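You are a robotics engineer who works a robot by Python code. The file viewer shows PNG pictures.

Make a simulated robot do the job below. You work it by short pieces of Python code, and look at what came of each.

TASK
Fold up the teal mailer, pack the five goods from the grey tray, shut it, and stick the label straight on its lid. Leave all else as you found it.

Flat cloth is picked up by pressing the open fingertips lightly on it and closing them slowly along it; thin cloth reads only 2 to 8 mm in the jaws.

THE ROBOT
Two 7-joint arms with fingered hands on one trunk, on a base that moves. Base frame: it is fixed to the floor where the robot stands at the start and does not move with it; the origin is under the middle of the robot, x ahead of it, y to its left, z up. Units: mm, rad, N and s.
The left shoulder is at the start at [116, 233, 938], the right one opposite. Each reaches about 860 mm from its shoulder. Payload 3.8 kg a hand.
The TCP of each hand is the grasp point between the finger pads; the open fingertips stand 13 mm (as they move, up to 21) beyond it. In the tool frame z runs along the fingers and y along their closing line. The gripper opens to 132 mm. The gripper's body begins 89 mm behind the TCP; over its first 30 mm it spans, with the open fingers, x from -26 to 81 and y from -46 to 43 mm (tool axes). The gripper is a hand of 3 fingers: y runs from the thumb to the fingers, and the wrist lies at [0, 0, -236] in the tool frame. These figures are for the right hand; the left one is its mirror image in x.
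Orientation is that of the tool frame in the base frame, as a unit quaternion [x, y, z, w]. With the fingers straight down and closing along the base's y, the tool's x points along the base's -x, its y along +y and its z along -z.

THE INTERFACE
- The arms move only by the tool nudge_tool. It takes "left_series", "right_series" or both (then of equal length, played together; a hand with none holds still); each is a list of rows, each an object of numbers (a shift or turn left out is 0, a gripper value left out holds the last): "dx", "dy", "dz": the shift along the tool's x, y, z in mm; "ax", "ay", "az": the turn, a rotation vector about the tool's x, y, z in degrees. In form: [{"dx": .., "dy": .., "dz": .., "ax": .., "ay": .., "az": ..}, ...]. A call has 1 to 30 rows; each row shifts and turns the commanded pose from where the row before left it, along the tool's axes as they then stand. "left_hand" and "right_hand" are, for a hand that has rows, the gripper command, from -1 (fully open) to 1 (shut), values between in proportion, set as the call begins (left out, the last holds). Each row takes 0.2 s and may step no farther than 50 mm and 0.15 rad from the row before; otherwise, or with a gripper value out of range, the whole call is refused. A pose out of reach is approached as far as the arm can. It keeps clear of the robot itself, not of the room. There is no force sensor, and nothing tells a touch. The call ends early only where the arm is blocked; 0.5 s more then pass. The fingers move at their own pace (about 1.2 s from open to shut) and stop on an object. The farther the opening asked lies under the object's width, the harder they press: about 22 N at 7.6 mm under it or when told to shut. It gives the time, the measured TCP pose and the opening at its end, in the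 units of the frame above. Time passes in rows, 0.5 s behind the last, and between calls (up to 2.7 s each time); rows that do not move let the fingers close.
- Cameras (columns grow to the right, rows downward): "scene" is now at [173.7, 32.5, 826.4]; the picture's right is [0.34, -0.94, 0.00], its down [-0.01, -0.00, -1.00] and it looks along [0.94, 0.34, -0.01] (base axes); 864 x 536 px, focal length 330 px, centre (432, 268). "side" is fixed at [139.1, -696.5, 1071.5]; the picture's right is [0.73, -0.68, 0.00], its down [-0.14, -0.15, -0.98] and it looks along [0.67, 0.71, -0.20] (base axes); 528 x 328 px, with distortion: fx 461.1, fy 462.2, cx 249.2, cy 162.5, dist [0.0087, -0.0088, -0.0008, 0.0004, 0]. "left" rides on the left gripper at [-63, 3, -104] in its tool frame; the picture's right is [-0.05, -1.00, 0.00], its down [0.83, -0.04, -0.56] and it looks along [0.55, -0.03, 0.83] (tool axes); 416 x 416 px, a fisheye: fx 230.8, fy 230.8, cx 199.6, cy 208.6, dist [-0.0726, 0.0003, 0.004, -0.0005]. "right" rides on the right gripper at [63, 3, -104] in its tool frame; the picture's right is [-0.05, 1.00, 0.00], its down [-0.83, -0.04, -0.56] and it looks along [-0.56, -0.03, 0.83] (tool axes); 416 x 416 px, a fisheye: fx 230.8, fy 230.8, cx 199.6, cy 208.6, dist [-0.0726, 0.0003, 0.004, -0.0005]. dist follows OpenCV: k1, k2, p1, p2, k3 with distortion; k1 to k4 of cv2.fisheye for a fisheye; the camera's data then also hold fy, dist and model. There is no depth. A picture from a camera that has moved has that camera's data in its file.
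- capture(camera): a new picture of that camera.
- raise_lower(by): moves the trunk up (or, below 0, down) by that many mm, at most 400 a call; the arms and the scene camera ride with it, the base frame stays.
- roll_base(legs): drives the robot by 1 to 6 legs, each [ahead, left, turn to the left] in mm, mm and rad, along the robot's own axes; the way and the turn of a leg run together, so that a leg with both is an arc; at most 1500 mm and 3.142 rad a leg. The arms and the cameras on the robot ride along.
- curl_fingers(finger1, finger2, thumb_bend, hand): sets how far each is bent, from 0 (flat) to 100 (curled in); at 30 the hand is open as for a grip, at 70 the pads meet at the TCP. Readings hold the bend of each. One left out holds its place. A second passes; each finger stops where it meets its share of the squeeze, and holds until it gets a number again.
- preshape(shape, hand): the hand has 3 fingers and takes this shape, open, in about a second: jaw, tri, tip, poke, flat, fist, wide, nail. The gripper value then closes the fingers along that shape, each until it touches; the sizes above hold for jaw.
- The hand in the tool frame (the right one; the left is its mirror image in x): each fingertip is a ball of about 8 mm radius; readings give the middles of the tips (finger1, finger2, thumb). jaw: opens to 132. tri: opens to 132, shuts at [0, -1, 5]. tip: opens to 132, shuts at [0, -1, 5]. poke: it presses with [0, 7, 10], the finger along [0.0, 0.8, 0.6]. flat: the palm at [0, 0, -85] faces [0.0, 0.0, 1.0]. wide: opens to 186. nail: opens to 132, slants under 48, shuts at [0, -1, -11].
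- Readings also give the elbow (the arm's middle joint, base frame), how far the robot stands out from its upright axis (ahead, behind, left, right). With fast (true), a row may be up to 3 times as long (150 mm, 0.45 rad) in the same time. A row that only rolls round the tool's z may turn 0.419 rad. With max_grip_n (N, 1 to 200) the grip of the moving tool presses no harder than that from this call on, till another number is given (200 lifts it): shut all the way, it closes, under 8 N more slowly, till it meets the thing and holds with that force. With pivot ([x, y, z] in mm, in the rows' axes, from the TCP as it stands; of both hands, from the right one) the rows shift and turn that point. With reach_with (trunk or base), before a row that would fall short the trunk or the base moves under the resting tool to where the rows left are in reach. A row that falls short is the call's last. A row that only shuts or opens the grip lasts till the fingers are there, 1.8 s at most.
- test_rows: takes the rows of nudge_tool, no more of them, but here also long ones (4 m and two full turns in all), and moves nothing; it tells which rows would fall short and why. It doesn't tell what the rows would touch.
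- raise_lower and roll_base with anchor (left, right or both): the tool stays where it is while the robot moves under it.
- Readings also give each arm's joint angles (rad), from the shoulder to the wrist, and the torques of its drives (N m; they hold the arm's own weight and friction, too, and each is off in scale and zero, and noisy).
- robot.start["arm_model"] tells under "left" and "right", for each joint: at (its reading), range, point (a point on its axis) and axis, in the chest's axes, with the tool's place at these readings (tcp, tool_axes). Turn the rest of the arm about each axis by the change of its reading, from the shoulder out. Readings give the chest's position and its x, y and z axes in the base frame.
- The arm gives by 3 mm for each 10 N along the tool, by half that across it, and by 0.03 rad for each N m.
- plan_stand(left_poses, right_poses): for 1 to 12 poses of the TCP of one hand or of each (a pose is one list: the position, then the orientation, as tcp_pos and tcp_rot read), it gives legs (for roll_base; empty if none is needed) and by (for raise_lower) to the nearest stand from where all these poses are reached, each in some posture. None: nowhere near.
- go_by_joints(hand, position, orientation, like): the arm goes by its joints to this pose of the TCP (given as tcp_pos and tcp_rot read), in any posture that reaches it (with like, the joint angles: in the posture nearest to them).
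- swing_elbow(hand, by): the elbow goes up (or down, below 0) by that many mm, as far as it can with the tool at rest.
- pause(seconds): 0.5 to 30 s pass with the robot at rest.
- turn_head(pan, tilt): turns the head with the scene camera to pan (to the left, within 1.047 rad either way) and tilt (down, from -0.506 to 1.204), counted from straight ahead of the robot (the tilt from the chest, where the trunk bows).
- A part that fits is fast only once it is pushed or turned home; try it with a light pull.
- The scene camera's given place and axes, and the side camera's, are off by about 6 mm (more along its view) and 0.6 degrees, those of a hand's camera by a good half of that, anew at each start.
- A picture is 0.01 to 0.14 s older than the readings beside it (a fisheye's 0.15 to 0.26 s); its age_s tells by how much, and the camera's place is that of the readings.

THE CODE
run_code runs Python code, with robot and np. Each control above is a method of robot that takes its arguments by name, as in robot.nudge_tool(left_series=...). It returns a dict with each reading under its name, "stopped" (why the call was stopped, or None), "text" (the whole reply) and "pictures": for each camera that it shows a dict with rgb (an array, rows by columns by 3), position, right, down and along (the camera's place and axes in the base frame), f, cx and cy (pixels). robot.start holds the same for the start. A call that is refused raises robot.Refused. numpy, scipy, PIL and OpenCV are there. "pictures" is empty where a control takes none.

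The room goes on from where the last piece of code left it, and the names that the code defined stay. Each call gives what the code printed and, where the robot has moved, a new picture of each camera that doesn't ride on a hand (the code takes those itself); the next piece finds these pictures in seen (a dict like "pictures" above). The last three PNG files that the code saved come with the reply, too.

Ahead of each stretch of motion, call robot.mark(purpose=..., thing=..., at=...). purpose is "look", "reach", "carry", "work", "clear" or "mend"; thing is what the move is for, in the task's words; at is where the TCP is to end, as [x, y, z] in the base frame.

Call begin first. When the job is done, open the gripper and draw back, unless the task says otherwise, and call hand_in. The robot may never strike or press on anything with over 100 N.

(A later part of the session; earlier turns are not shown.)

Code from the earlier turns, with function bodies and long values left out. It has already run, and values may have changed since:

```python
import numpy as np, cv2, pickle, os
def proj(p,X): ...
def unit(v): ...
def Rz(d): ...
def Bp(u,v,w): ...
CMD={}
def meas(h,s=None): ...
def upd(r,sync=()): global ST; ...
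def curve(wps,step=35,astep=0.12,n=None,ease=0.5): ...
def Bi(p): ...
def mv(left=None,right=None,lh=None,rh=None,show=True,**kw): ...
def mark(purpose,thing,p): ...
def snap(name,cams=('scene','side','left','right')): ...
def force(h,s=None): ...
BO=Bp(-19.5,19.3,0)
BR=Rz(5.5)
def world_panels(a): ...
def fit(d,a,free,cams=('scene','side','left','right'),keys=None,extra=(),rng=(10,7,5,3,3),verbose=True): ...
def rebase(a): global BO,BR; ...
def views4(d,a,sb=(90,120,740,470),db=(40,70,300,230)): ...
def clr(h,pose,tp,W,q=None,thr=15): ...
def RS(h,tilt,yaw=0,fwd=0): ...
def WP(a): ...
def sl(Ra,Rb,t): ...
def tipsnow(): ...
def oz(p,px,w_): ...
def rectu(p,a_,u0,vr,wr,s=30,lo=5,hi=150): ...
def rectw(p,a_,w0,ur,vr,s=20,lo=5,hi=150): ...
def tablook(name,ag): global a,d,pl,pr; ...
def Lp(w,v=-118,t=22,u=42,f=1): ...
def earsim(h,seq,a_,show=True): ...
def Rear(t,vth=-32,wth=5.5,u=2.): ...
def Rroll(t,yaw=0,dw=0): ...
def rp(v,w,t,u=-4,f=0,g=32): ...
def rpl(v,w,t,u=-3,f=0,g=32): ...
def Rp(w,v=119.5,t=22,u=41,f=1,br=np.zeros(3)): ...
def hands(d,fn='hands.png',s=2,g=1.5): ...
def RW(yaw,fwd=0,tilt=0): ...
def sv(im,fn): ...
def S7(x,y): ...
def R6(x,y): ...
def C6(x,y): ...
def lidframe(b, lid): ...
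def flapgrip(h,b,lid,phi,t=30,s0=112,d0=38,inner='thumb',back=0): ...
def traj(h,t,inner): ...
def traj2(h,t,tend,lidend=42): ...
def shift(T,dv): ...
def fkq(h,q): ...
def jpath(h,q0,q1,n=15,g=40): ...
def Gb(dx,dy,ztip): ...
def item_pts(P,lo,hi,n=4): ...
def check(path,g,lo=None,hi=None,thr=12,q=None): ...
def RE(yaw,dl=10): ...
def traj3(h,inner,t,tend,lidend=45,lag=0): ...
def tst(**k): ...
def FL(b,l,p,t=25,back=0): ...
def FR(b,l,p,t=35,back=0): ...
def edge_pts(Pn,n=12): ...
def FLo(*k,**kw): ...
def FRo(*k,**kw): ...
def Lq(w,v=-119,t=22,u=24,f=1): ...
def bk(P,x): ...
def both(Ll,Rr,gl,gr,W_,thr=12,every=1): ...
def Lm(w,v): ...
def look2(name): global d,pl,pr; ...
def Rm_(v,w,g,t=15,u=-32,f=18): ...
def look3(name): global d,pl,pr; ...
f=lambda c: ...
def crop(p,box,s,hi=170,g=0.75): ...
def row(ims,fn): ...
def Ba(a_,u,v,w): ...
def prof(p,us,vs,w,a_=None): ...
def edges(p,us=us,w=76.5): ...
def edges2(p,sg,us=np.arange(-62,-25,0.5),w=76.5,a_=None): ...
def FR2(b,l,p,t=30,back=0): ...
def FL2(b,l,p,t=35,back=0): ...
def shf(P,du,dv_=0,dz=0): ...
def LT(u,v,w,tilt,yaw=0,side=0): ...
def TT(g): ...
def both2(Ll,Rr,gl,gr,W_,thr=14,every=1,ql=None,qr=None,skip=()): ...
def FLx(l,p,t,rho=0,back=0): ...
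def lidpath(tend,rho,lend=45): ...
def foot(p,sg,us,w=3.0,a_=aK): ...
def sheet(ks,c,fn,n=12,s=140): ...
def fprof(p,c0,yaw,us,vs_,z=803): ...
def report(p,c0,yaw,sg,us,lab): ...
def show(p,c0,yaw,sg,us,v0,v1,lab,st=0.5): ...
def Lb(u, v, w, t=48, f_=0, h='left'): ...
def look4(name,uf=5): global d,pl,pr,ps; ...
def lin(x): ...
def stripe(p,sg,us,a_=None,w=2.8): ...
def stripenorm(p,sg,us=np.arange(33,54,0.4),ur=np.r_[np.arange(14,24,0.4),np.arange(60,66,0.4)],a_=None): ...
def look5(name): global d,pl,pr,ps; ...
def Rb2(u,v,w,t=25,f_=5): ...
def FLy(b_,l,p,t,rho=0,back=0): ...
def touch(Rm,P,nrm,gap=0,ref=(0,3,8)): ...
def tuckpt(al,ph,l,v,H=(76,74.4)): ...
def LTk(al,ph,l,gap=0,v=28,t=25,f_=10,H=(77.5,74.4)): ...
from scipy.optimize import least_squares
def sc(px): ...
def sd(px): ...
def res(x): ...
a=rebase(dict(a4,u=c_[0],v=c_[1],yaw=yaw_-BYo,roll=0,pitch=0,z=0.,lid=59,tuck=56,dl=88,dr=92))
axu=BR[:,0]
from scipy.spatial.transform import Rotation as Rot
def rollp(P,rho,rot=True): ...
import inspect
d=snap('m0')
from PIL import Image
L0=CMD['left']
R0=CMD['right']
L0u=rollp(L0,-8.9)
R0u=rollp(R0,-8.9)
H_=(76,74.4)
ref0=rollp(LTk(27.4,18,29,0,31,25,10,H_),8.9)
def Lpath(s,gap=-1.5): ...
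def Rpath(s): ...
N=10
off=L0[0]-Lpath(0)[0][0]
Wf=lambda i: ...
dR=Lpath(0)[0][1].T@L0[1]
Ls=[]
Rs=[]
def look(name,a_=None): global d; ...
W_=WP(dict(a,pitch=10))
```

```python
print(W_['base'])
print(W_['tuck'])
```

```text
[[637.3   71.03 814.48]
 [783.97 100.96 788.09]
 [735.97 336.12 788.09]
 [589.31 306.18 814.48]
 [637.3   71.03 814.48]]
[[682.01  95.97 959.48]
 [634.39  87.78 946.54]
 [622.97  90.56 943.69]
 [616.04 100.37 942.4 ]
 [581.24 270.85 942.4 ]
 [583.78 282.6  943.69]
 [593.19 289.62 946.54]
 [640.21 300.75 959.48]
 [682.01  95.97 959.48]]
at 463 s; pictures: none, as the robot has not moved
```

```python
W0=WP(dict(a,lid=90,tuck=0))
for k in ['f','lid','tuck']: print(k,np.array([Bi(p) for p in W0[k]]).round(0).tolist())
```

```text
f [[-76.0, -118.0, 1.0], [-82.0, -118.0, 74.0], [-82.0, 118.0, 74.0], [-76.0, 118.0, 1.0], [-76.0, -118.0, 1.0]]
lid [[76.0, -109.0, 75.0], [-75.0, -109.0, 75.0], [-75.0, 109.0, 75.0], [76.0, 109.0, 75.0], [76.0, -109.0, 75.0]]
tuck [[-75.0, -105.0, 75.0], [-125.0, -103.0, 75.0], [-136.0, -98.0, 75.0], [-141.0, -87.0, 75.0], [-141.0, 87.0, 75.0], [-136.0, 98.0, 75.0], [-125.0, 103.0, 75.0], [-75.0, 105.0, 75.0], [-75.0, -105.0, 75.0]]
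at 463 s; pictures: none, as the robot has not moved
```

```python
pp=[('f',3,(328.3,367.3)),('f',2,(310.7,327.7)),('lid',2,(312,257.7)),('lid',1,(589,236.7)),('lid',0,(521.7,199.3)),('lid',3,(330,210))]
def mk(x):
    p=x[3]
    return dict(a,u=x[0],v=x[1],yaw=x[2],pitch=p,z=76*np.sin(np.radians(-p))+abs(x[5])*2.1*0,lid=x[4],roll=0,tuck=15)
def rs(x):
    Wm=WP(mk(x));return np.concatenate([np.ravel(proj(d['scene'],Wm[k][i]))-np.array(px) for k,i,px in pp])
s_=least_squares(rs,[-5,0,0,-28,70,0]);print(s_.x.round(1),s_.fun.round(1))
a1=mk(s_.x)
a1=fit(d,a1,['u','v','z','yaw','pitch','roll','lid','tuck'],rng=(10,7,5,3,3))
print({k:round(a1[k],1) for k in ['u','v','z','yaw','pitch','roll','lid','tuck']})
Wm=WP(a1)
for k in ['base','f','lid','tuck']: print(k,np.array([Bi(p) for p in Wm[k]]).round(0).tolist())
views4(d,a1)
```

```text
[  8.6  10.5   7.7 -16.1  65.8   0. ] [ 0.6 -1.8  2.2  2.2 -2.6 -0.9  1.1  1.7 -5.   1.5  3.3 -0.7]
fit {'u': (8.2, 0.4), 'v': (9.0, 0.3), 'z': (19.5, 0.5), 'yaw': (7.8, 0.1), 'pitch': (-14.4, 0.3), 'roll': (-0.5, 0.1), 'lid': (65.5, 0.3), 'tuck': (16.7, 1.0)} {'scene': 72, 'side': 5, 'left': 34, 'right': 27} med 0.44
{'u': 8.2, 'v': 9.0, 'z': 19.5, 'yaw': 7.8, 'pitch': -14.4, 'roll': -0.5, 'lid': 65.5, 'tuck': 16.7}
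base [[-49.0, -120.0, 3.0], [97.0, -100.0, 41.0], [64.0, 138.0, 38.0], [-81.0, 118.0, 1.0], [-49.0, -120.0, 3.0]]
f [[-49.0, -118.0, 3.0], [-72.0, -120.0, 72.0], [-104.0, 113.0, 70.0], [-81.0, 115.0, 1.0], [-49.0, -118.0, 3.0]]
lid [[78.0, -91.0, 112.0], [-69.0, -111.0, 138.0], [-99.0, 105.0, 136.0], [48.0, 125.0, 110.0], [78.0, -91.0, 112.0]]
tuck [[-70.0, -106.0, 138.0], [-119.0, -111.0, 132.0], [-131.0, -108.0, 131.0], [-137.0, -98.0, 130.0], [-161.0, 75.0, 129.0], [-158.0, 86.0, 129.0], [-148.0, 93.0, 131.0], [-99.0, 101.0, 136.0], [-70.0, -106.0, 138.0]]
at 463 s; pictures: a.png, b.png, c.png
```

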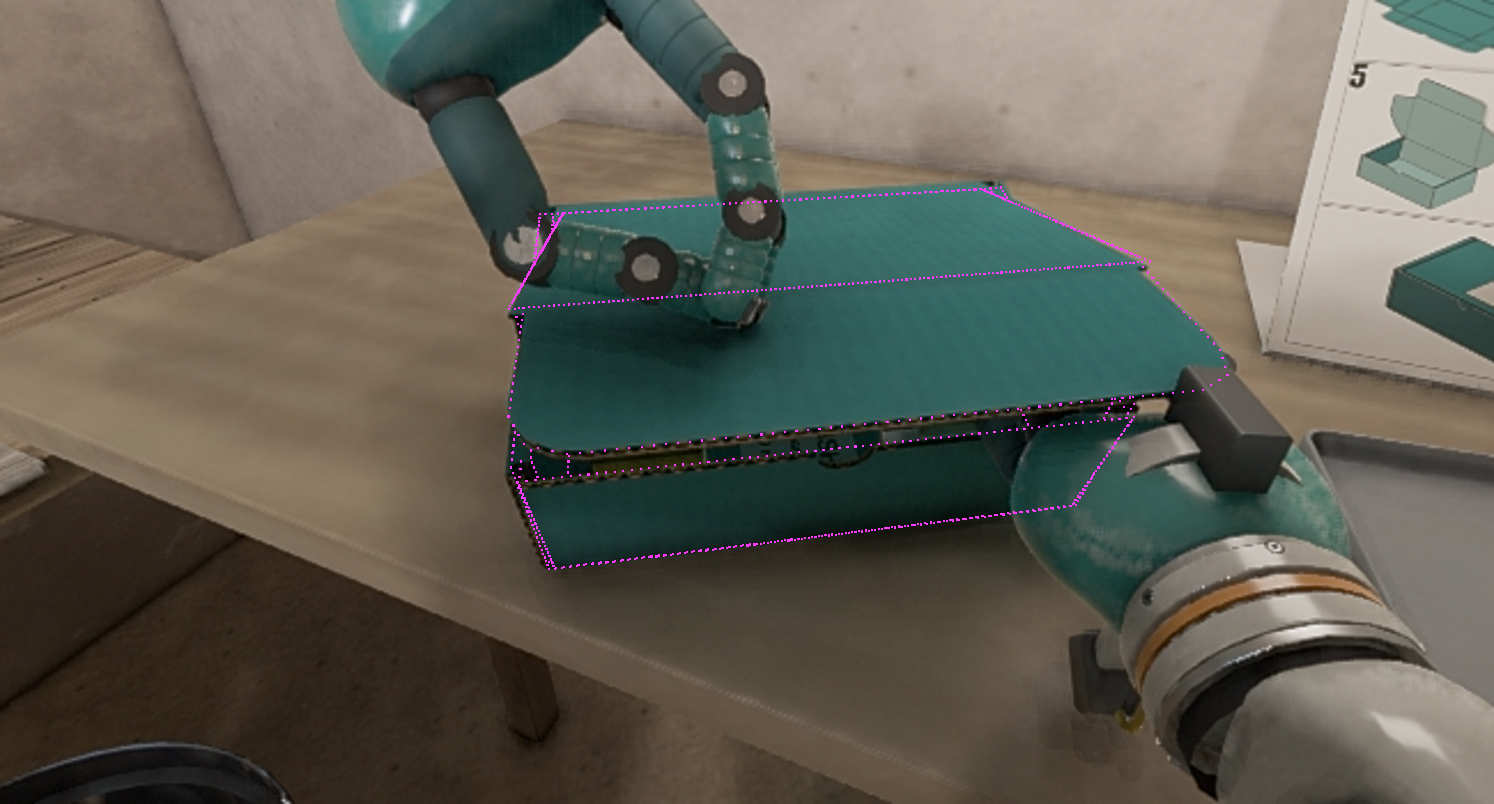

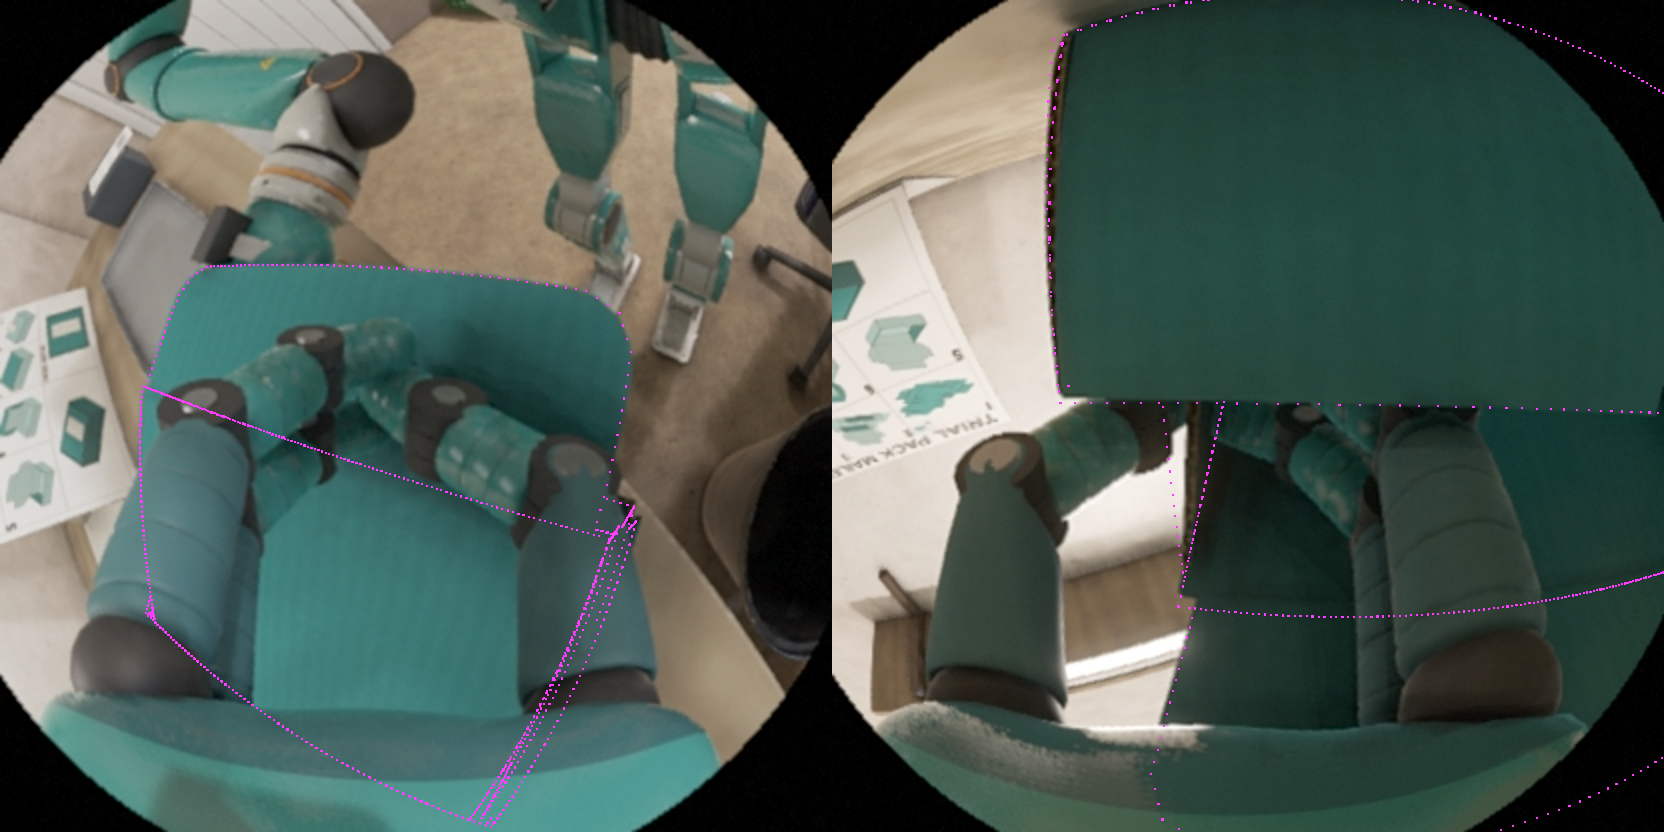

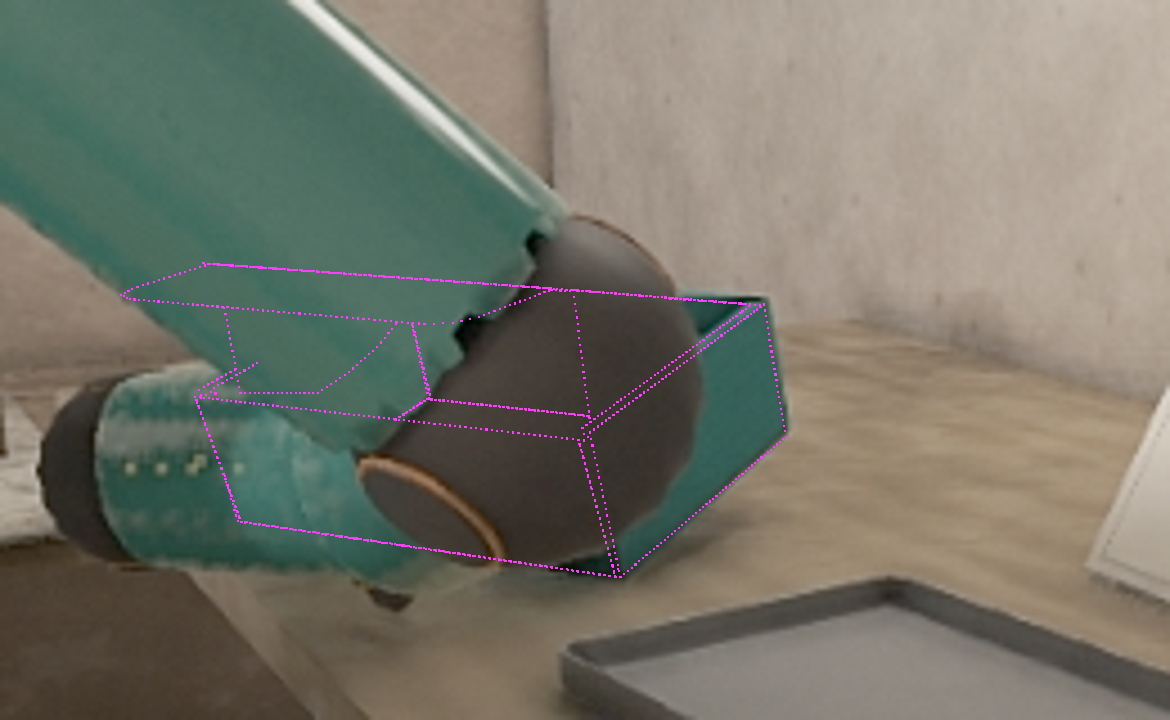

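```python
Wm=WP(a1);E0=(Wm['base'][0]+Wm['base'][3])/2
BO_old,BR_old=BO.copy(),BR.copy()
yw=np.radians(a1['yaw']);ex=BR@np.array([np.cos(yw),np.sin(yw),0])
c_new=Bi(E0+76*ex)
a=rebase(dict(a,u=c_new[0],v=c_new[1],yaw=a1['yaw'],z=0.,pitch=0,roll=0,lid=59,tuck=10))
print(BO,np.degrees(np.arctan2(BR[1,0],BR[0,0])))
print(Bi(CMD['left'][0]),Bi(CMD['right'][0]),Bi(meas('right')[0]),(BR.T@CMD['right'][1]).round(2))
# pinch point in the lid frame now
Hh=Wm['lid'][0];sdir=unit(Wm['lid'][1]-Wm['lid'][0]);vdir=unit(Wm['lid'][3]-Wm['lid'][0]);nd=np.cross(sdir,vdir)
Pm=meas('right')[0]+meas('right')[1]@np.array([0,-2,4.5]);print('pinch s,v,d',(Pm-Hh)@sdir,(Pm-Hh)@vdir,(Pm-Hh)@nd)
s_p,d_p=(Pm-Hh)@sdir,abs((Pm-Hh)@nd)
for al in (24.5,27,29,31,33):
    A_=np.radians(al);print(al,76-s_p*np.cos(A_)-d_p*np.sin(A_),74.4+s_p*np.sin(A_)-d_p*np.cos(A_))
print(Bi(Pm))
```

```text
BO [694.73 214.56 800.2 ] yaw 19.38
[694.73 214.56 800.2 ] 19.37916519281274
[-119.58   45.64  145.85] [ -58.3  -102.15   95.5 ] [ -58.19 -100.55   93.4 ] [[ 0.    0.17  0.99]
 [ 0.03  0.99 -0.17]
 [-1.    0.03 -0.  ]]
pinch s,v,d 102.50917261050289 4.874478954876502 36.92052671087448
24.5 -32.590069927464974 83.31361178459886
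27 -32.09790995722682 88.0417603254696
29 -31.555969061693602 91.80601278576685
31 -30.882987785585698 95.54905870067535
33 -30.079786052923172 99.26633774531983
[ -54.08 -103.26   93.36]
at 463 s; pictures: none, as the robot has not moved
```

```python
def Lf(al,ph,l,gap=0,v=25,t=35,f_=-33,H=(76,74.4)):
    P,n=tuckpt(al,ph,l,v,H);Rm=RS('left',t,0,f_)
    return (Bp(*(P+n*(7.5+gap)))-Rm@np.array([12,4,5.]),Rm)
print(f(clr('right',meas('right'),TT(0),Wm,np.array(ST['right_joint angles']),14)))
R1=(Bp(-35,-101.5,94.5),Rz(6)@CMD['right'][1])
L1=Lf(31,8,55,6,25,35,-25)
print(Bi(L1[0]))
n=6
Rs=curve([CMD['right'],R1],n=n)
Lm_=(Bp(*(Bi(CMD['left'][0])+np.array([2,-2,22]))),sl(CMD['left'][1],L1[1],0.4))
Ls=curve([CMD['left'],Lm_,L1],n=n)
print(len(Ls),len(Rs),tst(left=Ls,right=Rs))
both2(Ls,Rs,0,0,WP(dict(a,lid=59,tuck=8)));
```

```text
{'f': (-0.3, 'f1.3'), 'efr': (3.8, 'th.14'), 'tuck': (1.5, 'body12'), 'dr': (-6.7, 'th.14'), 'or': (1.9, 'th.12'), 'sr': (-0.9, 'th.14'), 'ir': (-0.9, 'th.14'), 'table': (11.1, 'body10')}
[-108.35   31.14  194.08]
6 6 every row is in reach
0 [-119.   45.  153.] {'tuck': (-7.8, 'th.3')} [-1.36  1.6   2.89] 0.0 | [ -55. -102.   95.] {'f': (0.0, 'f1.6'), 'efr': (12.3, 'th.9'), 'dr': (-5.7, 'th.14'), 'or': (8.9, 'th.9'), 'sr': (8.9, 'th.9'), 'ir': (10.1, 'th.9'), 'table': (13.8, 'body10')} [-0.88 -1.41  0.21] 0.0 hh 77.7
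1 [-118.   44.  163.] {'tuck': (-8.5, 'f1.11')} [-1.37  1.59  2.93] 0.0 | [ -51. -102.   95.] {'f': (-0.7, 'f1.4'), 'efr': (12.1, 'th.9'), 'dr': (-6.0, 'th.14'), 'or': (8.7, 'th.9'), 'sr': (8.7, 'th.9'), 'ir': (10.0, 'th.9'), 'table': (13.6, 'body10')} [-0.88 -1.38  0.22] 0.0 hh 82.3
2 [-117.   43.  173.] {'tuck': (-9.6, 'th.7')} [-1.38  1.57  2.97] 0.0 | [ -47. -102.   95.] {'f': (-1.7, 'f1.4'), 'efr': (12.0, 'th.9'), 'dr': (-6.2, 'th.14'), 'or': (8.5, 'th.9'), 'sr': (8.5, 'th.9'), 'ir': (9.8, 'th.13'), 'table': (13.4, 'body10')} [-0.87 -1.35  0.23] 0.0 hh 87.3
3 [-114.   39.  182.] {'tuck': (-8.1, 'th.11')} [-1.37  1.51  3.  ] 0.0 | [ -42. -102.   95.] {'f': (-1.5, 'f1.4'), 'efr': (11.8, 'th.9'), 'dr': (-6.5, 'th.14'), 'or': (8.3, 'th.9'), 'sr': (8.3, 'th.9'), 'ir': (9.6, 'th.13'), 'table': (13.2, 'body10')} [-0.87 -1.32  0.25] 0.0 hh 91.2
4 [-111.   35.  189.] {'tuck': (-6.1, 'th.14')} [-1.29  1.36  3.  ] 0.0 | [ -38. -102.   95.] {'f': (-0.4, 'f1.3'), 'efr': (11.7, 'th.9'), 'dr': (-6.8, 'th.14'), 'or': (8.2, 'th.9'), 'sr': (8.2, 'th.9'), 'ir': (9.4, 'th.13'), 'table': (13.0, 'body10')} [-0.87 -1.29  0.26] 0.0 hh 93.7
5 [-108.   31.  194.] {'tuck': (-1.4, 'th.14')} [-1.24  1.27  3.  ] 0.0 | [ -35. -102.   94.] {'f': (-1.6, 'f1.3'), 'efr': (11.6, 'th.9'), 'dr': (-7.0, 'th.14'), 'or': (8.1, 'th.9'), 'sr': (8.1, 'th.9'), 'ir': (9.3, 'th.13'), 'table': (12.9, 'body10')} [-0.87 -1.27  0.27] 0.0 hh 95.1
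at 463 s; pictures: scene, side
```

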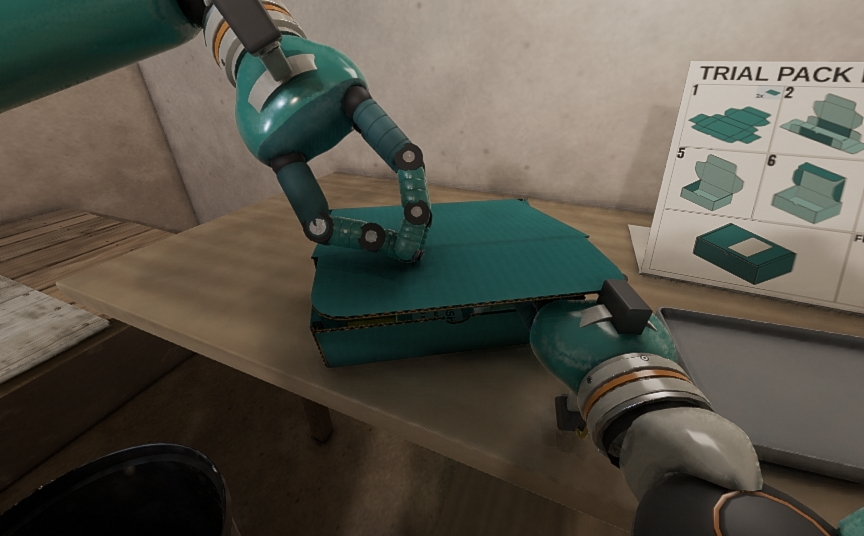

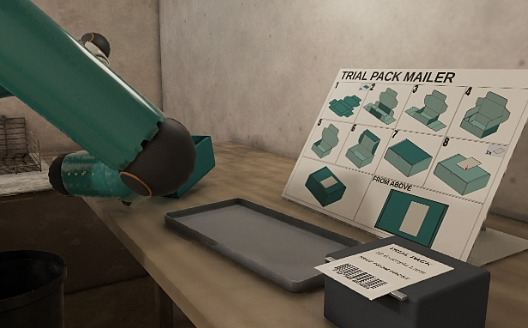

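```python
def Lf(al,ph,l,gap=0,v=25,t=35,f_=-33,H=(76,74.4),yw=-8):
    P,n=tuckpt(al,ph,l,v,H);Rm=RS('left',t,yw,f_)
    return (Bp(*(P+n*(7.5+gap)))-Rm@np.array([12,4,5.]),Rm)
L1=Lf(31,8,55,8,25,28,-33)
Lm_=(Bp(*(Bi(CMD['left'][0])+np.array([1,-3,28]))),sl(CMD['left'][1],L1[1],0.4))
Ls=curve([CMD['left'],Lm_,L1],n=n)
t_=tst(left=Ls,right=Rs);print(t_)
both2(Ls,Rs,0,0,WP(dict(a,lid=59,tuck=8)),every=5);
def lk(name):
    global d
    d=snap(name)
    Image.fromarray(d['scene']['rgb'].astype(np.uint8)[60:460,180:700]).resize((1560,1200),Image.LANCZOS).point(lambda x:min(255,int(255*(x/200)**0.8))).save('sc.png')
    Image.fromarray(np.hstack([d['left']['rgb'],d['right']['rgb']]).astype(np.uint8)).resize((1664,832),Image.LANCZOS).point(lambda x:min(255,int(255*(x/220)**0.8))).save('hd.png')
if 'every row' in t_:
    mark('mend','teal mailer: let it down onto its base',R1[0])
    r=mv(left=Ls,right=Rs)
    d=snap('m2')
    a1=fit(d,dict(a,tuck=5),['u','v','z','yaw','pitch','roll','lid','tuck'],rng=(14,10,7,5,3,3))
    views4(d,a1)
```

```text
every row is in reach
0 [-120.   45.  153.] {'tuck': (-9.1, 'th.3')} [-1.34  1.62  2.87] 0.0 | [ -55. -102.   95.] {'f': (0.0, 'f1.6'), 'efr': (12.3, 'th.9'), 'dr': (-5.7, 'th.14'), 'or': (8.9, 'th.9'), 'sr': (8.9, 'th.9'), 'ir': (10.1, 'th.9'), 'table': (13.8, 'body10')} [-0.88 -1.41  0.21] 0.0 hh 77.6
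5 [-105.   32.  198.] {'tuck': (4.3, 'th.14')} [-1.3   1.75  2.92] 0.0 | [ -35. -102.   94.] {'f': (-1.6, 'f1.3'), 'efr': (11.6, 'th.9'), 'dr': (-7.0, 'th.14'), 'or': (8.1, 'th.9'), 'sr': (8.1, 'th.9'), 'ir': (9.3, 'th.13'), 'table': (12.9, 'body10')} [-0.87 -1.27  0.27] 0.0 hh 95.6
t 464.6 stopped: None chest [169.0, 142.4, 1177.9]
left box [-106.1   33.2  199. ] err [-0.9  1.2  1.1] fkerr [-0.2  2.   0.9] rot [-0.2  0.2  0.1] F [ 0.4  0.3 -0. ] gap 0.0 wide [73.0, 73.0, 72.0]
   tips [[-118.9, 32.1, 202.9], [-98.5, 27.9, 190.6], [-106.9, 33.8, 197.6]] tool [[-12.6, 0.9, 4.5], [11.5, 2.5, 4.2], [0.0, -1.2, 1.2]] q [1.206, 0.672, -0.693, 1.534, -1.234, 1.684, 2.902]
right box [ -34.8 -100.2   94.8] err [0.2 1.3 0.3] fkerr [1.1 0.4 0.8] rot [0.3 0.3 0.1] F [-0.1 -0.5 -2.8] gap 0.8 wide [72.0, 71.0, 69.0]
   tips [[-30.4, -95.7, 83.4], [-29.8, -95.5, 107.2], [-33.4, -110.4, 95.0]] tool [[11.5, 4.3, 4.2], [-12.2, 5.4, 4.7], [-0.6, -10.1, 2.1]] q [0.822, 0.737, -1.384, 1.953, -0.859, -1.272, 0.267]
fit {'u': (-4.4, 0.5), 'v': (4.8, 0.2), 'z': (-2.8, 0.5), 'yaw': (0.0, 0.2), 'pitch': (3.1, 0.3), 'roll': (0.0, 0.1), 'lid': (58.5, 0.2), 'tuck': (14.1, 0.6)} {'scene': 120, 'side': 5, 'left': 8, 'right': 31} med 0.47
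at 465 s; pictures: scene, side, a.png, b.png, c.png
```

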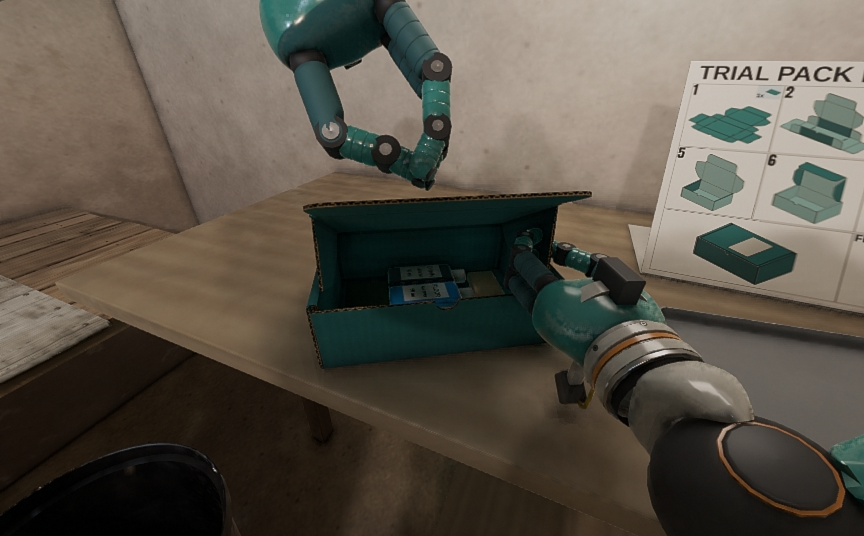

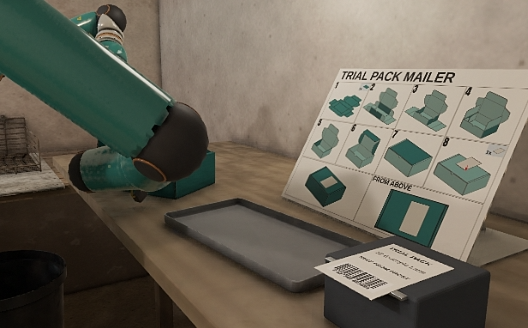

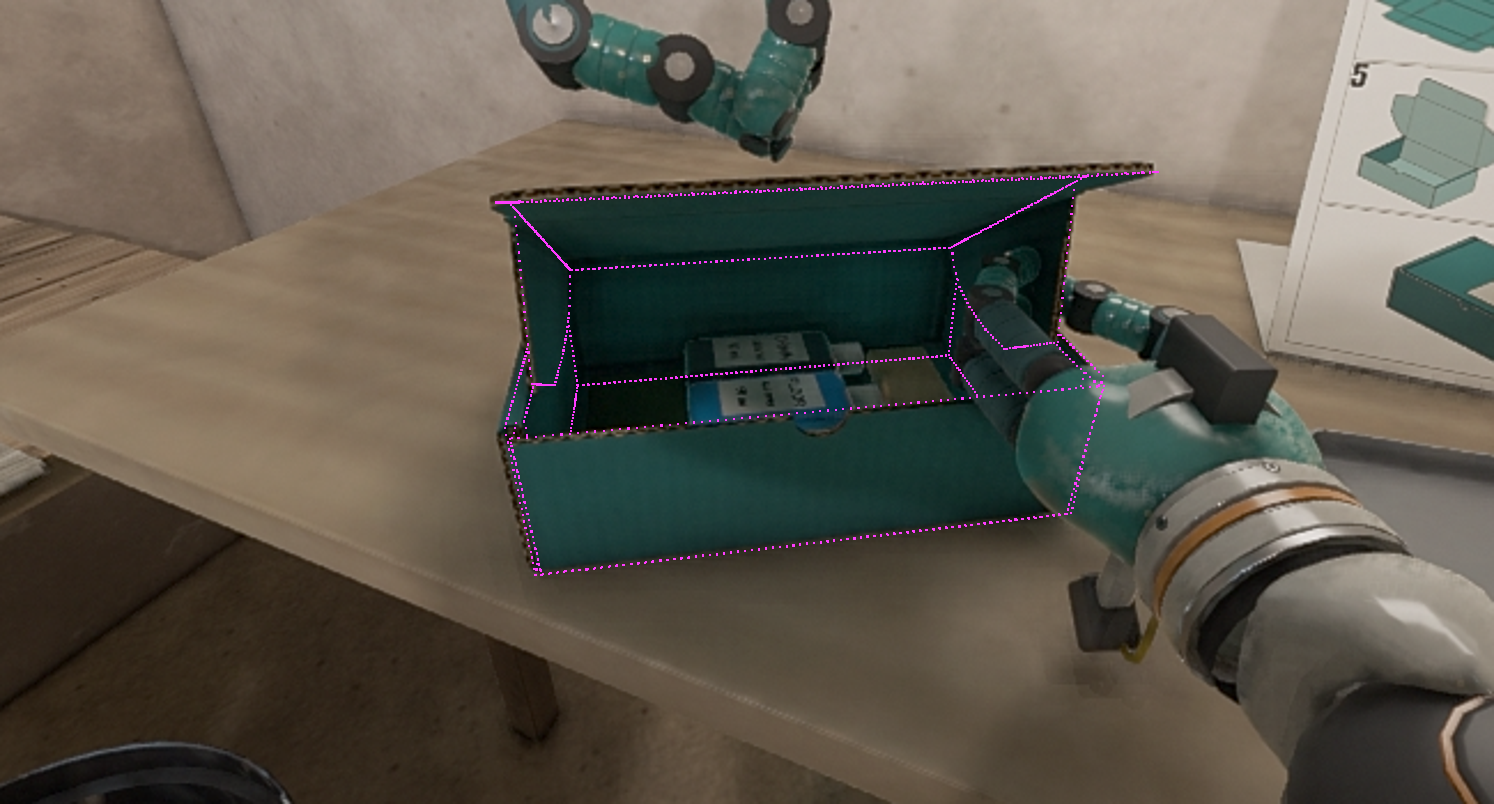

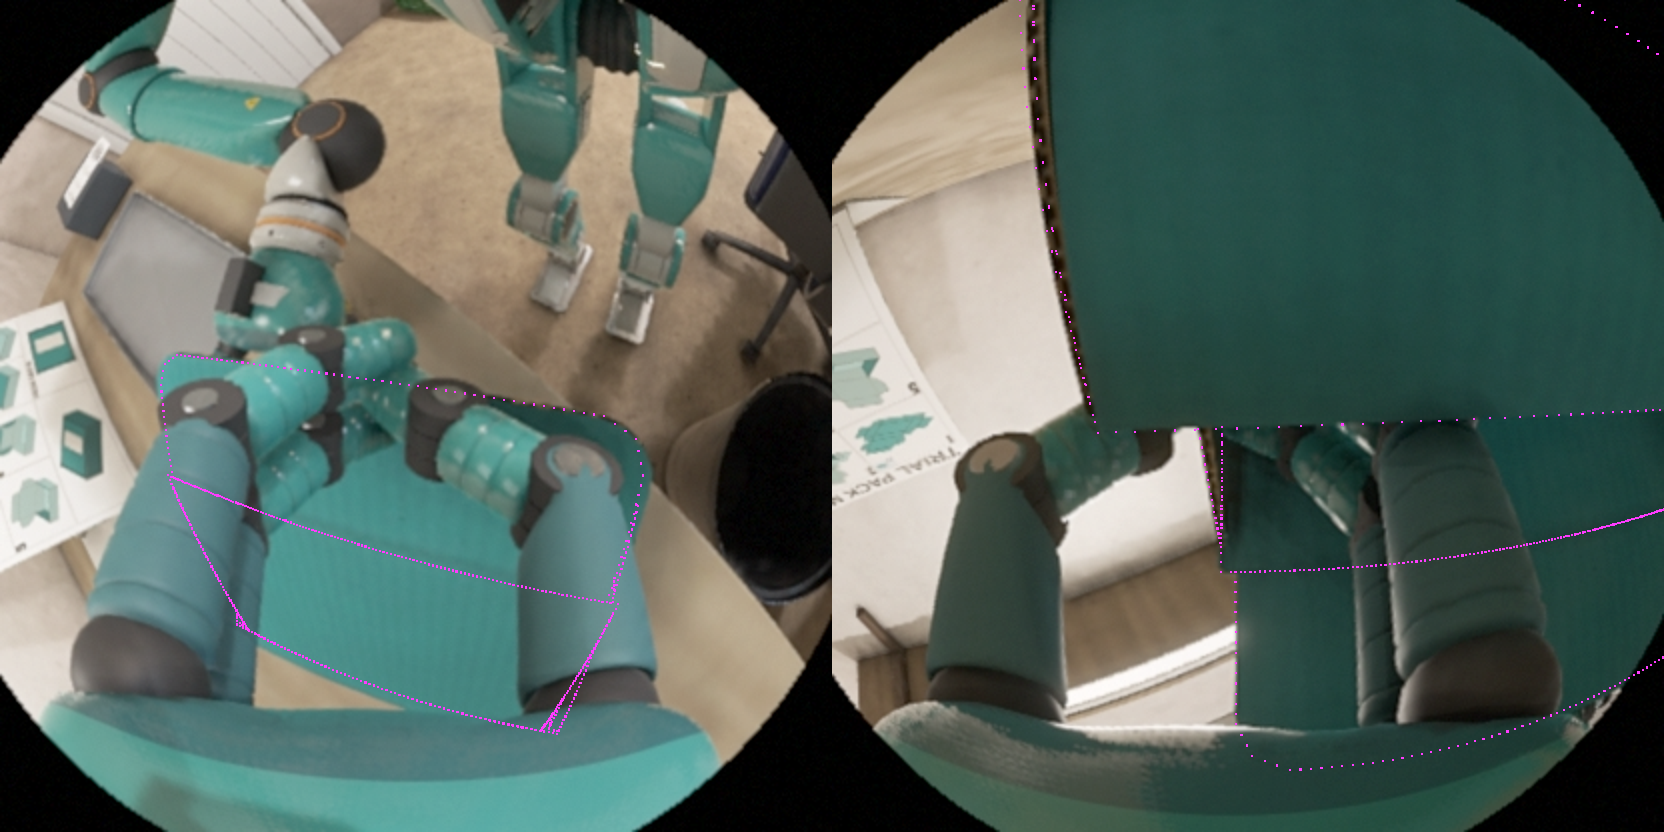

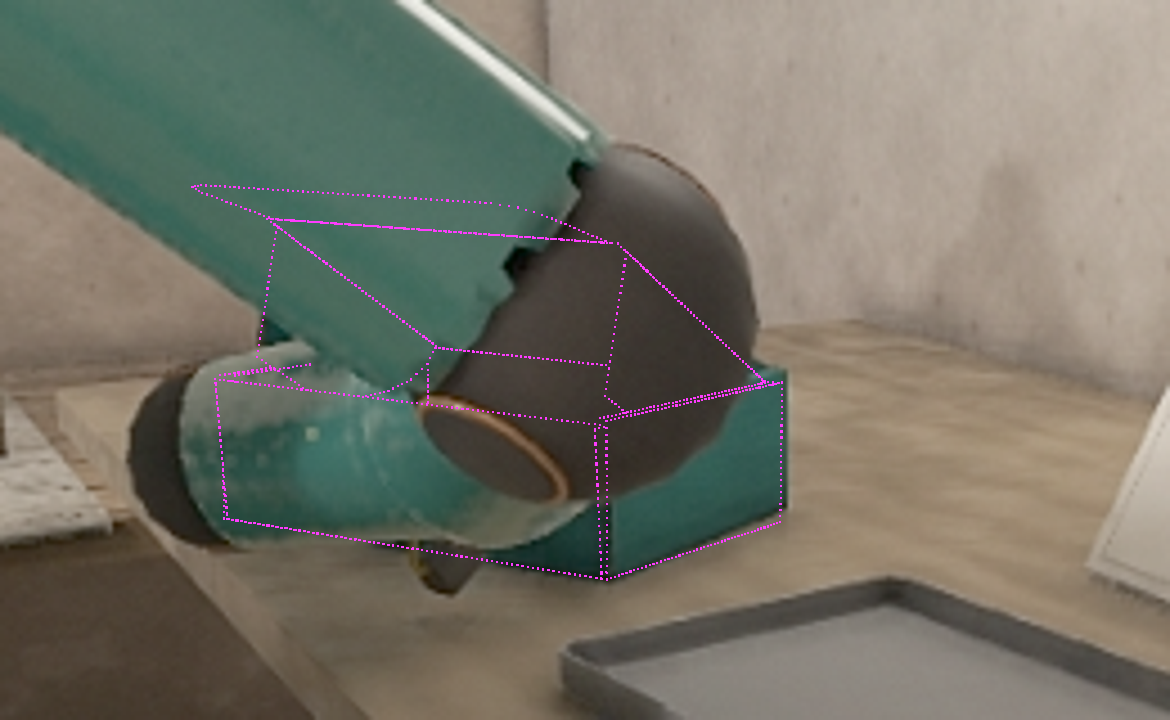

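```python
a1=fit(d,dict(a,tuck=10,u=-3,v=4,lid=57),['u','v','yaw','lid','tuck','b','f'],rng=(10,7,5,3,3))
Wm=WP(a1)
for k in ['f','lid','tuck']: print(k,np.array([Bi(p) for p in Wm[k]]).round(0).tolist())
print(f(clr('right',meas('right'),TT(0),Wm,np.array(ST['right_joint angles']),14)))
a2=fit(d,dict(a1),['u','v','yaw','lid','tuck'],cams=('left','scene'),rng=(5,3,3))
views4(d,a1)
```

```text
fit {'u': (-2.0, 0.4), 'v': (4.7, 0.2), 'yaw': (0.2, 0.1), 'lid': (63.8, 0.5), 'tuck': (11.0, 0.5), 'b': (84.7, 0.4), 'f': (85.4, 0.4)} {'scene': 119, 'side': 4, 'left': 6, 'right': 31} med 0.44
f [[-78.0, -113.0, 1.0], [-84.0, -113.0, 74.0], [-85.0, 122.0, 74.0], [-79.0, 122.0, 1.0], [-78.0, -113.0, 1.0]]
lid [[81.0, -104.0, 74.0], [-47.0, -104.0, 153.0], [-48.0, 114.0, 153.0], [81.0, 114.0, 74.0], [81.0, -104.0, 74.0]]
tuck [[-47.0, -100.0, 153.0], [-94.0, -99.0, 171.0], [-105.0, -94.0, 174.0], [-109.0, -83.0, 176.0], [-110.0, 91.0, 176.0], [-105.0, 102.0, 174.0], [-95.0, 107.0, 171.0], [-48.0, 109.0, 153.0], [-47.0, -100.0, 153.0]]
{'f': (-1.4, 'f1.3'), 'efr': (12.4, 'th.9'), 'dr': (-3.5, 'th.14'), 'or': (8.8, 'th.9'), 'sr': (8.8, 'th.9'), 'ir': (9.3, 'f1.14'), 'table': (13.8, 'body10')}
fit {'u': (-1.6, 0.3), 'v': (4.8, 0.2), 'yaw': (0.4, 0.2), 'lid': (63.9, 0.2), 'tuck': (10.8, 0.5)} {'left': 5, 'scene': 120} med 0.41
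at 465 s; pictures: a.png, b.png, c.png
```

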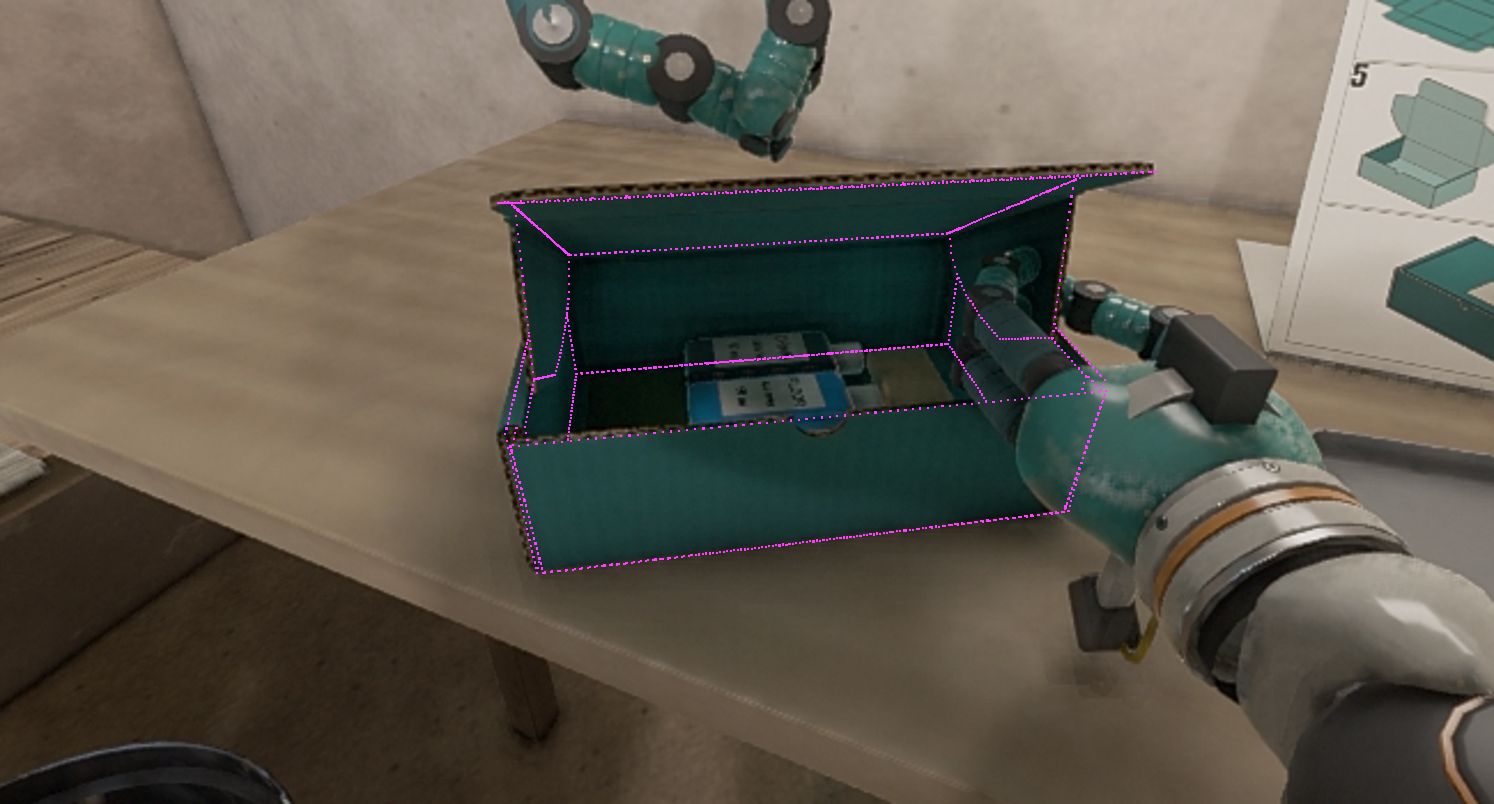

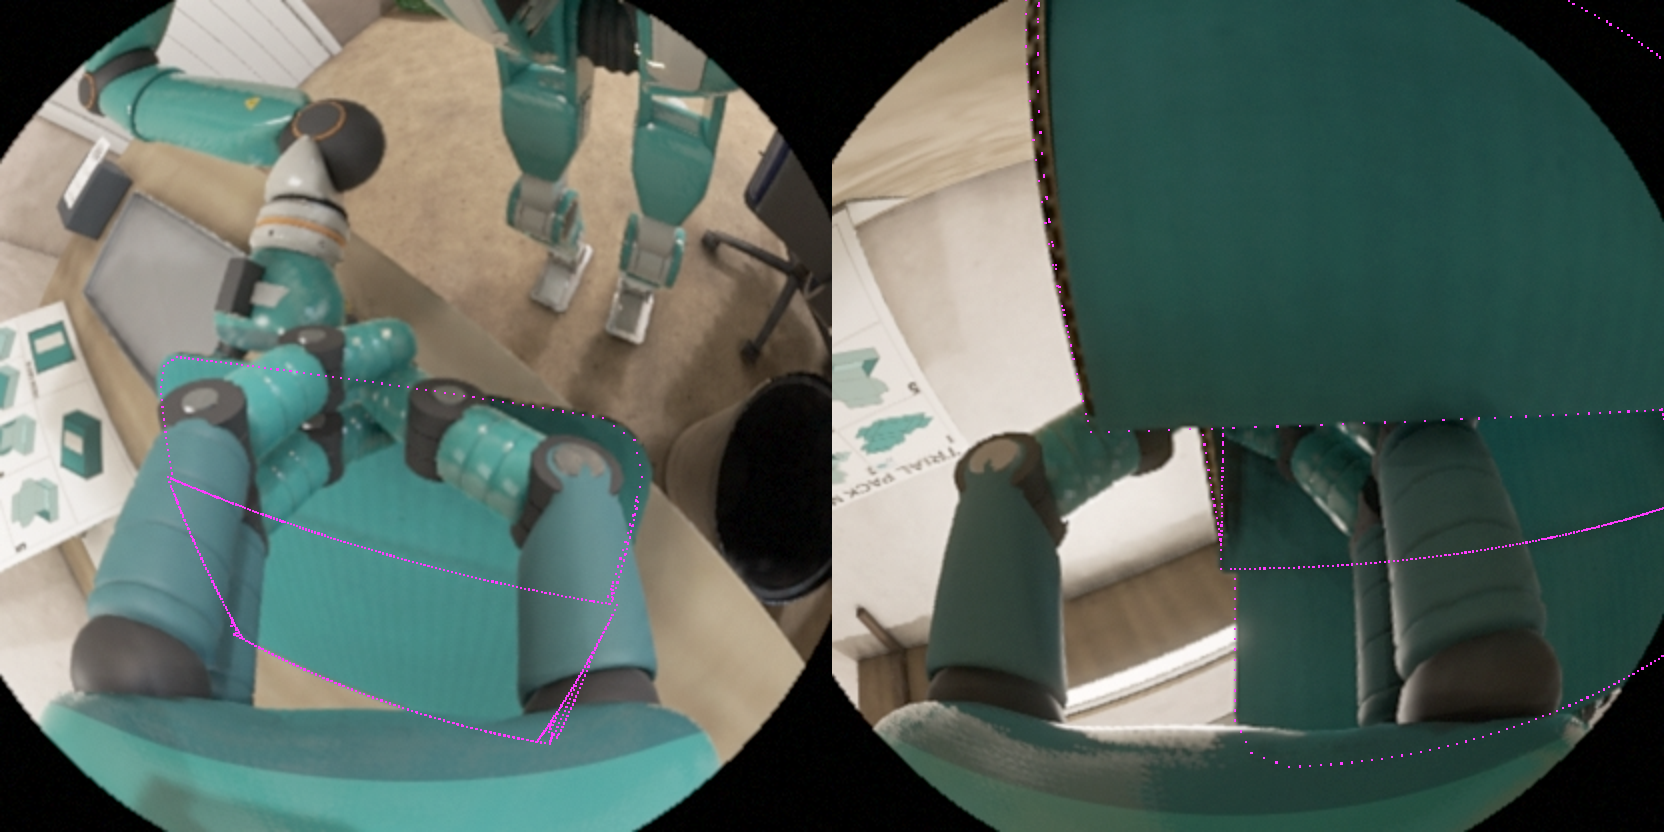

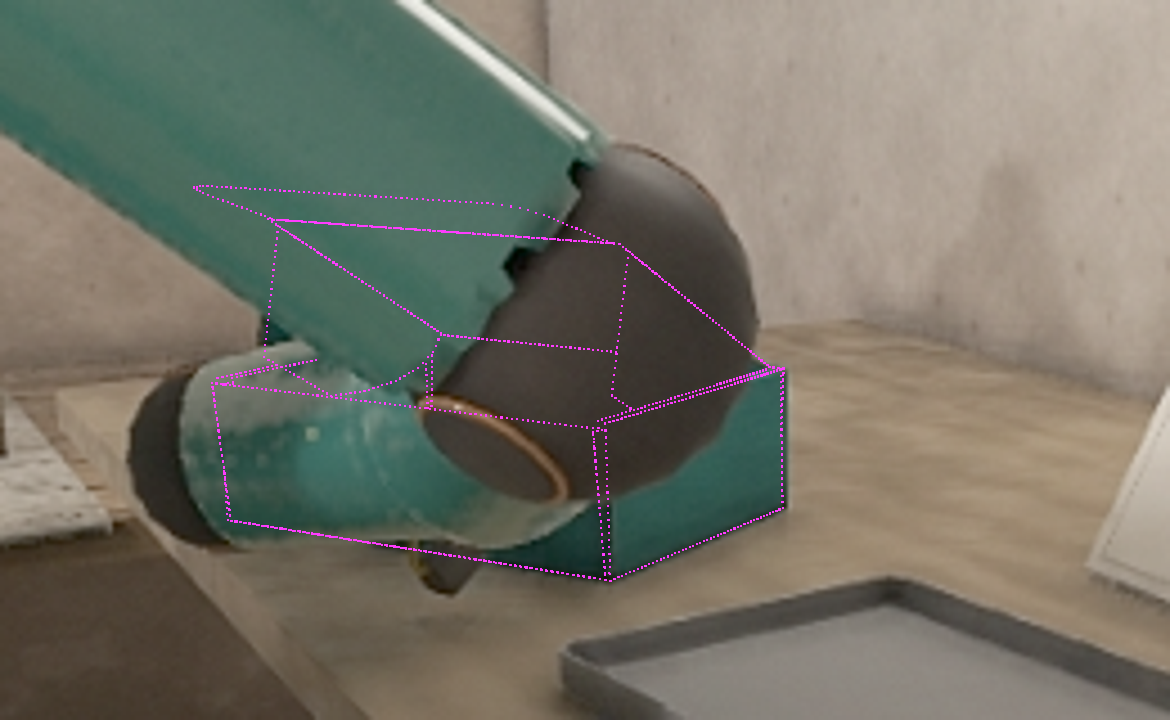

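```python
H_=(81,74)
R2=(Bp(-35,-101.5,92.3),CMD['right'][1])
def Wat(al,ph): return WP(dict(a1,lid=180-al-a1['b']-0,tuck=ph))
print(np.array([Bi(p) for p in Wat(31.5,11)['tuck']]).round(0)[[0,3]])
for ph in (50,56,62,68,74):
    L=Lf(30.5,ph,55,-1,25,35,-33,H_)
    print(ph,end=' ');both2([L],[(Bp(-35,-100.3,93.5),R2[1])],0,0,Wat(30.5,ph))
```

```text
[[ -47. -100.  153.]
 [-109.  -83.  176.]]
50 0 [-112.   32.  148.] {'tuck': (-0.4, 'f1.14')} [-1.29  1.54  2.83] 0.0 | [ -35. -100.   93.] {'f': (-3.2, 'f1.3'), 'efr': (11.2, 'th.9'), 'tuck': (10.2, 'f2.1'), 'dr': (-3.4, 'th.14'), 'or': (7.6, 'th.9'), 'sr': (7.6, 'th.9'), 'ir': (8.4, 'th.14'), 'table': (11.9, 'body10')} [-0.87 -1.27  0.27] 0.0 hh 68.3
56 0 [-110.   32.  142.] {'tuck': (-0.5, 'f1.14')} [-1.3   1.54  2.82] 0.0 | [ -35. -100.   93.] {'f': (-3.2, 'f1.3'), 'efr': (11.2, 'th.9'), 'tuck': (3.9, 'f2.1'), 'dr': (-3.4, 'th.14'), 'or': (7.6, 'th.9'), 'sr': (7.6, 'th.9'), 'ir': (8.4, 'th.14'), 'table': (11.9, 'body10')} [-0.87 -1.27  0.27] 0.0 hh 65.9
62 0 [-108.   32.  137.] {'tuck': (-0.7, 'f1.14')} [-1.3   1.54  2.8 ] 0.0 | [ -35. -100.   93.] {'f': (-3.2, 'f1.3'), 'efr': (11.2, 'th.9'), 'tuck': (-0.8, 'f2.1'), 'dr': (-3.4, 'th.14'), 'or': (7.6, 'th.9'), 'sr': (7.6, 'th.9'), 'ir': (8.4, 'th.14'), 'table': (11.9, 'body10')} [-0.87 -1.27  0.27] 0.0 hh 63.6
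68 0 [-106.   32.  131.] {'tuck': (-0.9, 'f1.14')} [-1.31  1.54  2.79] 0.0 | [ -35. -100.   93.] {'f': (-3.2, 'f1.3'), 'efr': (11.2, 'th.9'), 'tuck': (-7.2, 'f2.2'), 'dr': (-3.4, 'th.14'), 'or': (7.6, 'th.9'), 'sr': (7.6, 'th.9'), 'ir': (8.4, 'th.14'), 'table': (11.9, 'body10')} [-0.87 -1.27  0.27] 0.0 hh 61.4
74 0 [-103.   32.  127.] {'lid': (10.5, 'f1.6'), 'tuck': (-1.1, 'f1.14')} [-1.31  1.54  2.77] 0.0 | [ -35. -100.   93.] {'f': (-3.2, 'f1.3'), 'efr': (11.2, 'th.9'), 'tuck': (-10.4, 'f2.2'), 'dr': (-3.4, 'th.14'), 'or': (7.6, 'th.9'), 'sr': (7.6, 'th.9'), 'ir': (8.4, 'th.14'), 'table': (11.9, 'body10')} [-0.87 -1.27  0.27] 0.0 hh 59.5
at 465 s; pictures: none, as the robot has not moved
```

```python
Ls=[Lf(31.2,11,56,3,25,28,-33,H_),Lf(30.8,11,56,-0.5,25,28,-33,H_)]+[Lf(30.7,p_,56,-2,25,28+(p_-11)/44*7,-33,H_) for p_ in (16,22,28,34)]
Rs=[(Bp(-35,-101.5,93.3),R2[1])]+[R2]*5
t_=tst(left=Ls,right=Rs);print(t_)
if 'every row' in t_:
    mark('work','teal mailer: fold the tuck flap',Ls[-1][0])
    r=mv(left=Ls,right=Rs)
    d=snap('m3')
    a2=fit(d,dict(a1,tuck=32),['u','v','yaw','lid','tuck','b'],rng=(14,10,7,5,3,3))
    views4(d,a2)
```

```text
every row is in reach
t 469.4 stopped: None chest [169.1, 142.5, 1177.8]
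left box [-112.    32.3  166.7] err [1.1 0.1 3.6] fkerr [1.5 0.1 3.2] rot [-0.3  0.1 -0.2] F [-1.5  0.   6.1] gap 0.0 wide [73.0, 73.0, 72.0]
   tips [[-124.8, 31.0, 170.8], [-104.4, 26.8, 158.6], [-112.9, 32.9, 165.3]] tool [[-12.6, 0.9, 4.5], [11.5, 2.5, 4.2], [0.0, -1.2, 1.2]] q [1.112, 0.681, -0.695, 1.581, -1.269, 1.595, 2.862]
right box [ -34.2 -101.6   93.3] err [ 0.8 -0.1  1. ] fkerr [1.4 1.4 0.3] rot [ 0.3  0.4 -0. ] F [ 0.3  1.8 -9.3] gap 0.7 wide [72.0, 71.0, 69.0]
   tips [[-30.0, -96.7, 80.8], [-29.1, -96.9, 105.6], [-32.7, -111.8, 93.5]] tool [[12.6, 4.7, 4.0], [-12.2, 5.4, 4.7], [-0.6, -10.1, 2.1]] q [0.819, 0.733, -1.384, 1.946, -0.862, -1.267, 0.272]
fit {'u': (-1.5, 0.2), 'v': (6.3, 0.1), 'yaw': (1.1, 0.1), 'lid': (61.3, 0.6), 'tuck': (26.9, 0.9), 'b': (90.7, 0.4)} {'scene': 111, 'side': 2, 'left': 17, 'right': 29} med 0.56
at 470 s; pictures: scene, side, a.png, b.png, c.png
```

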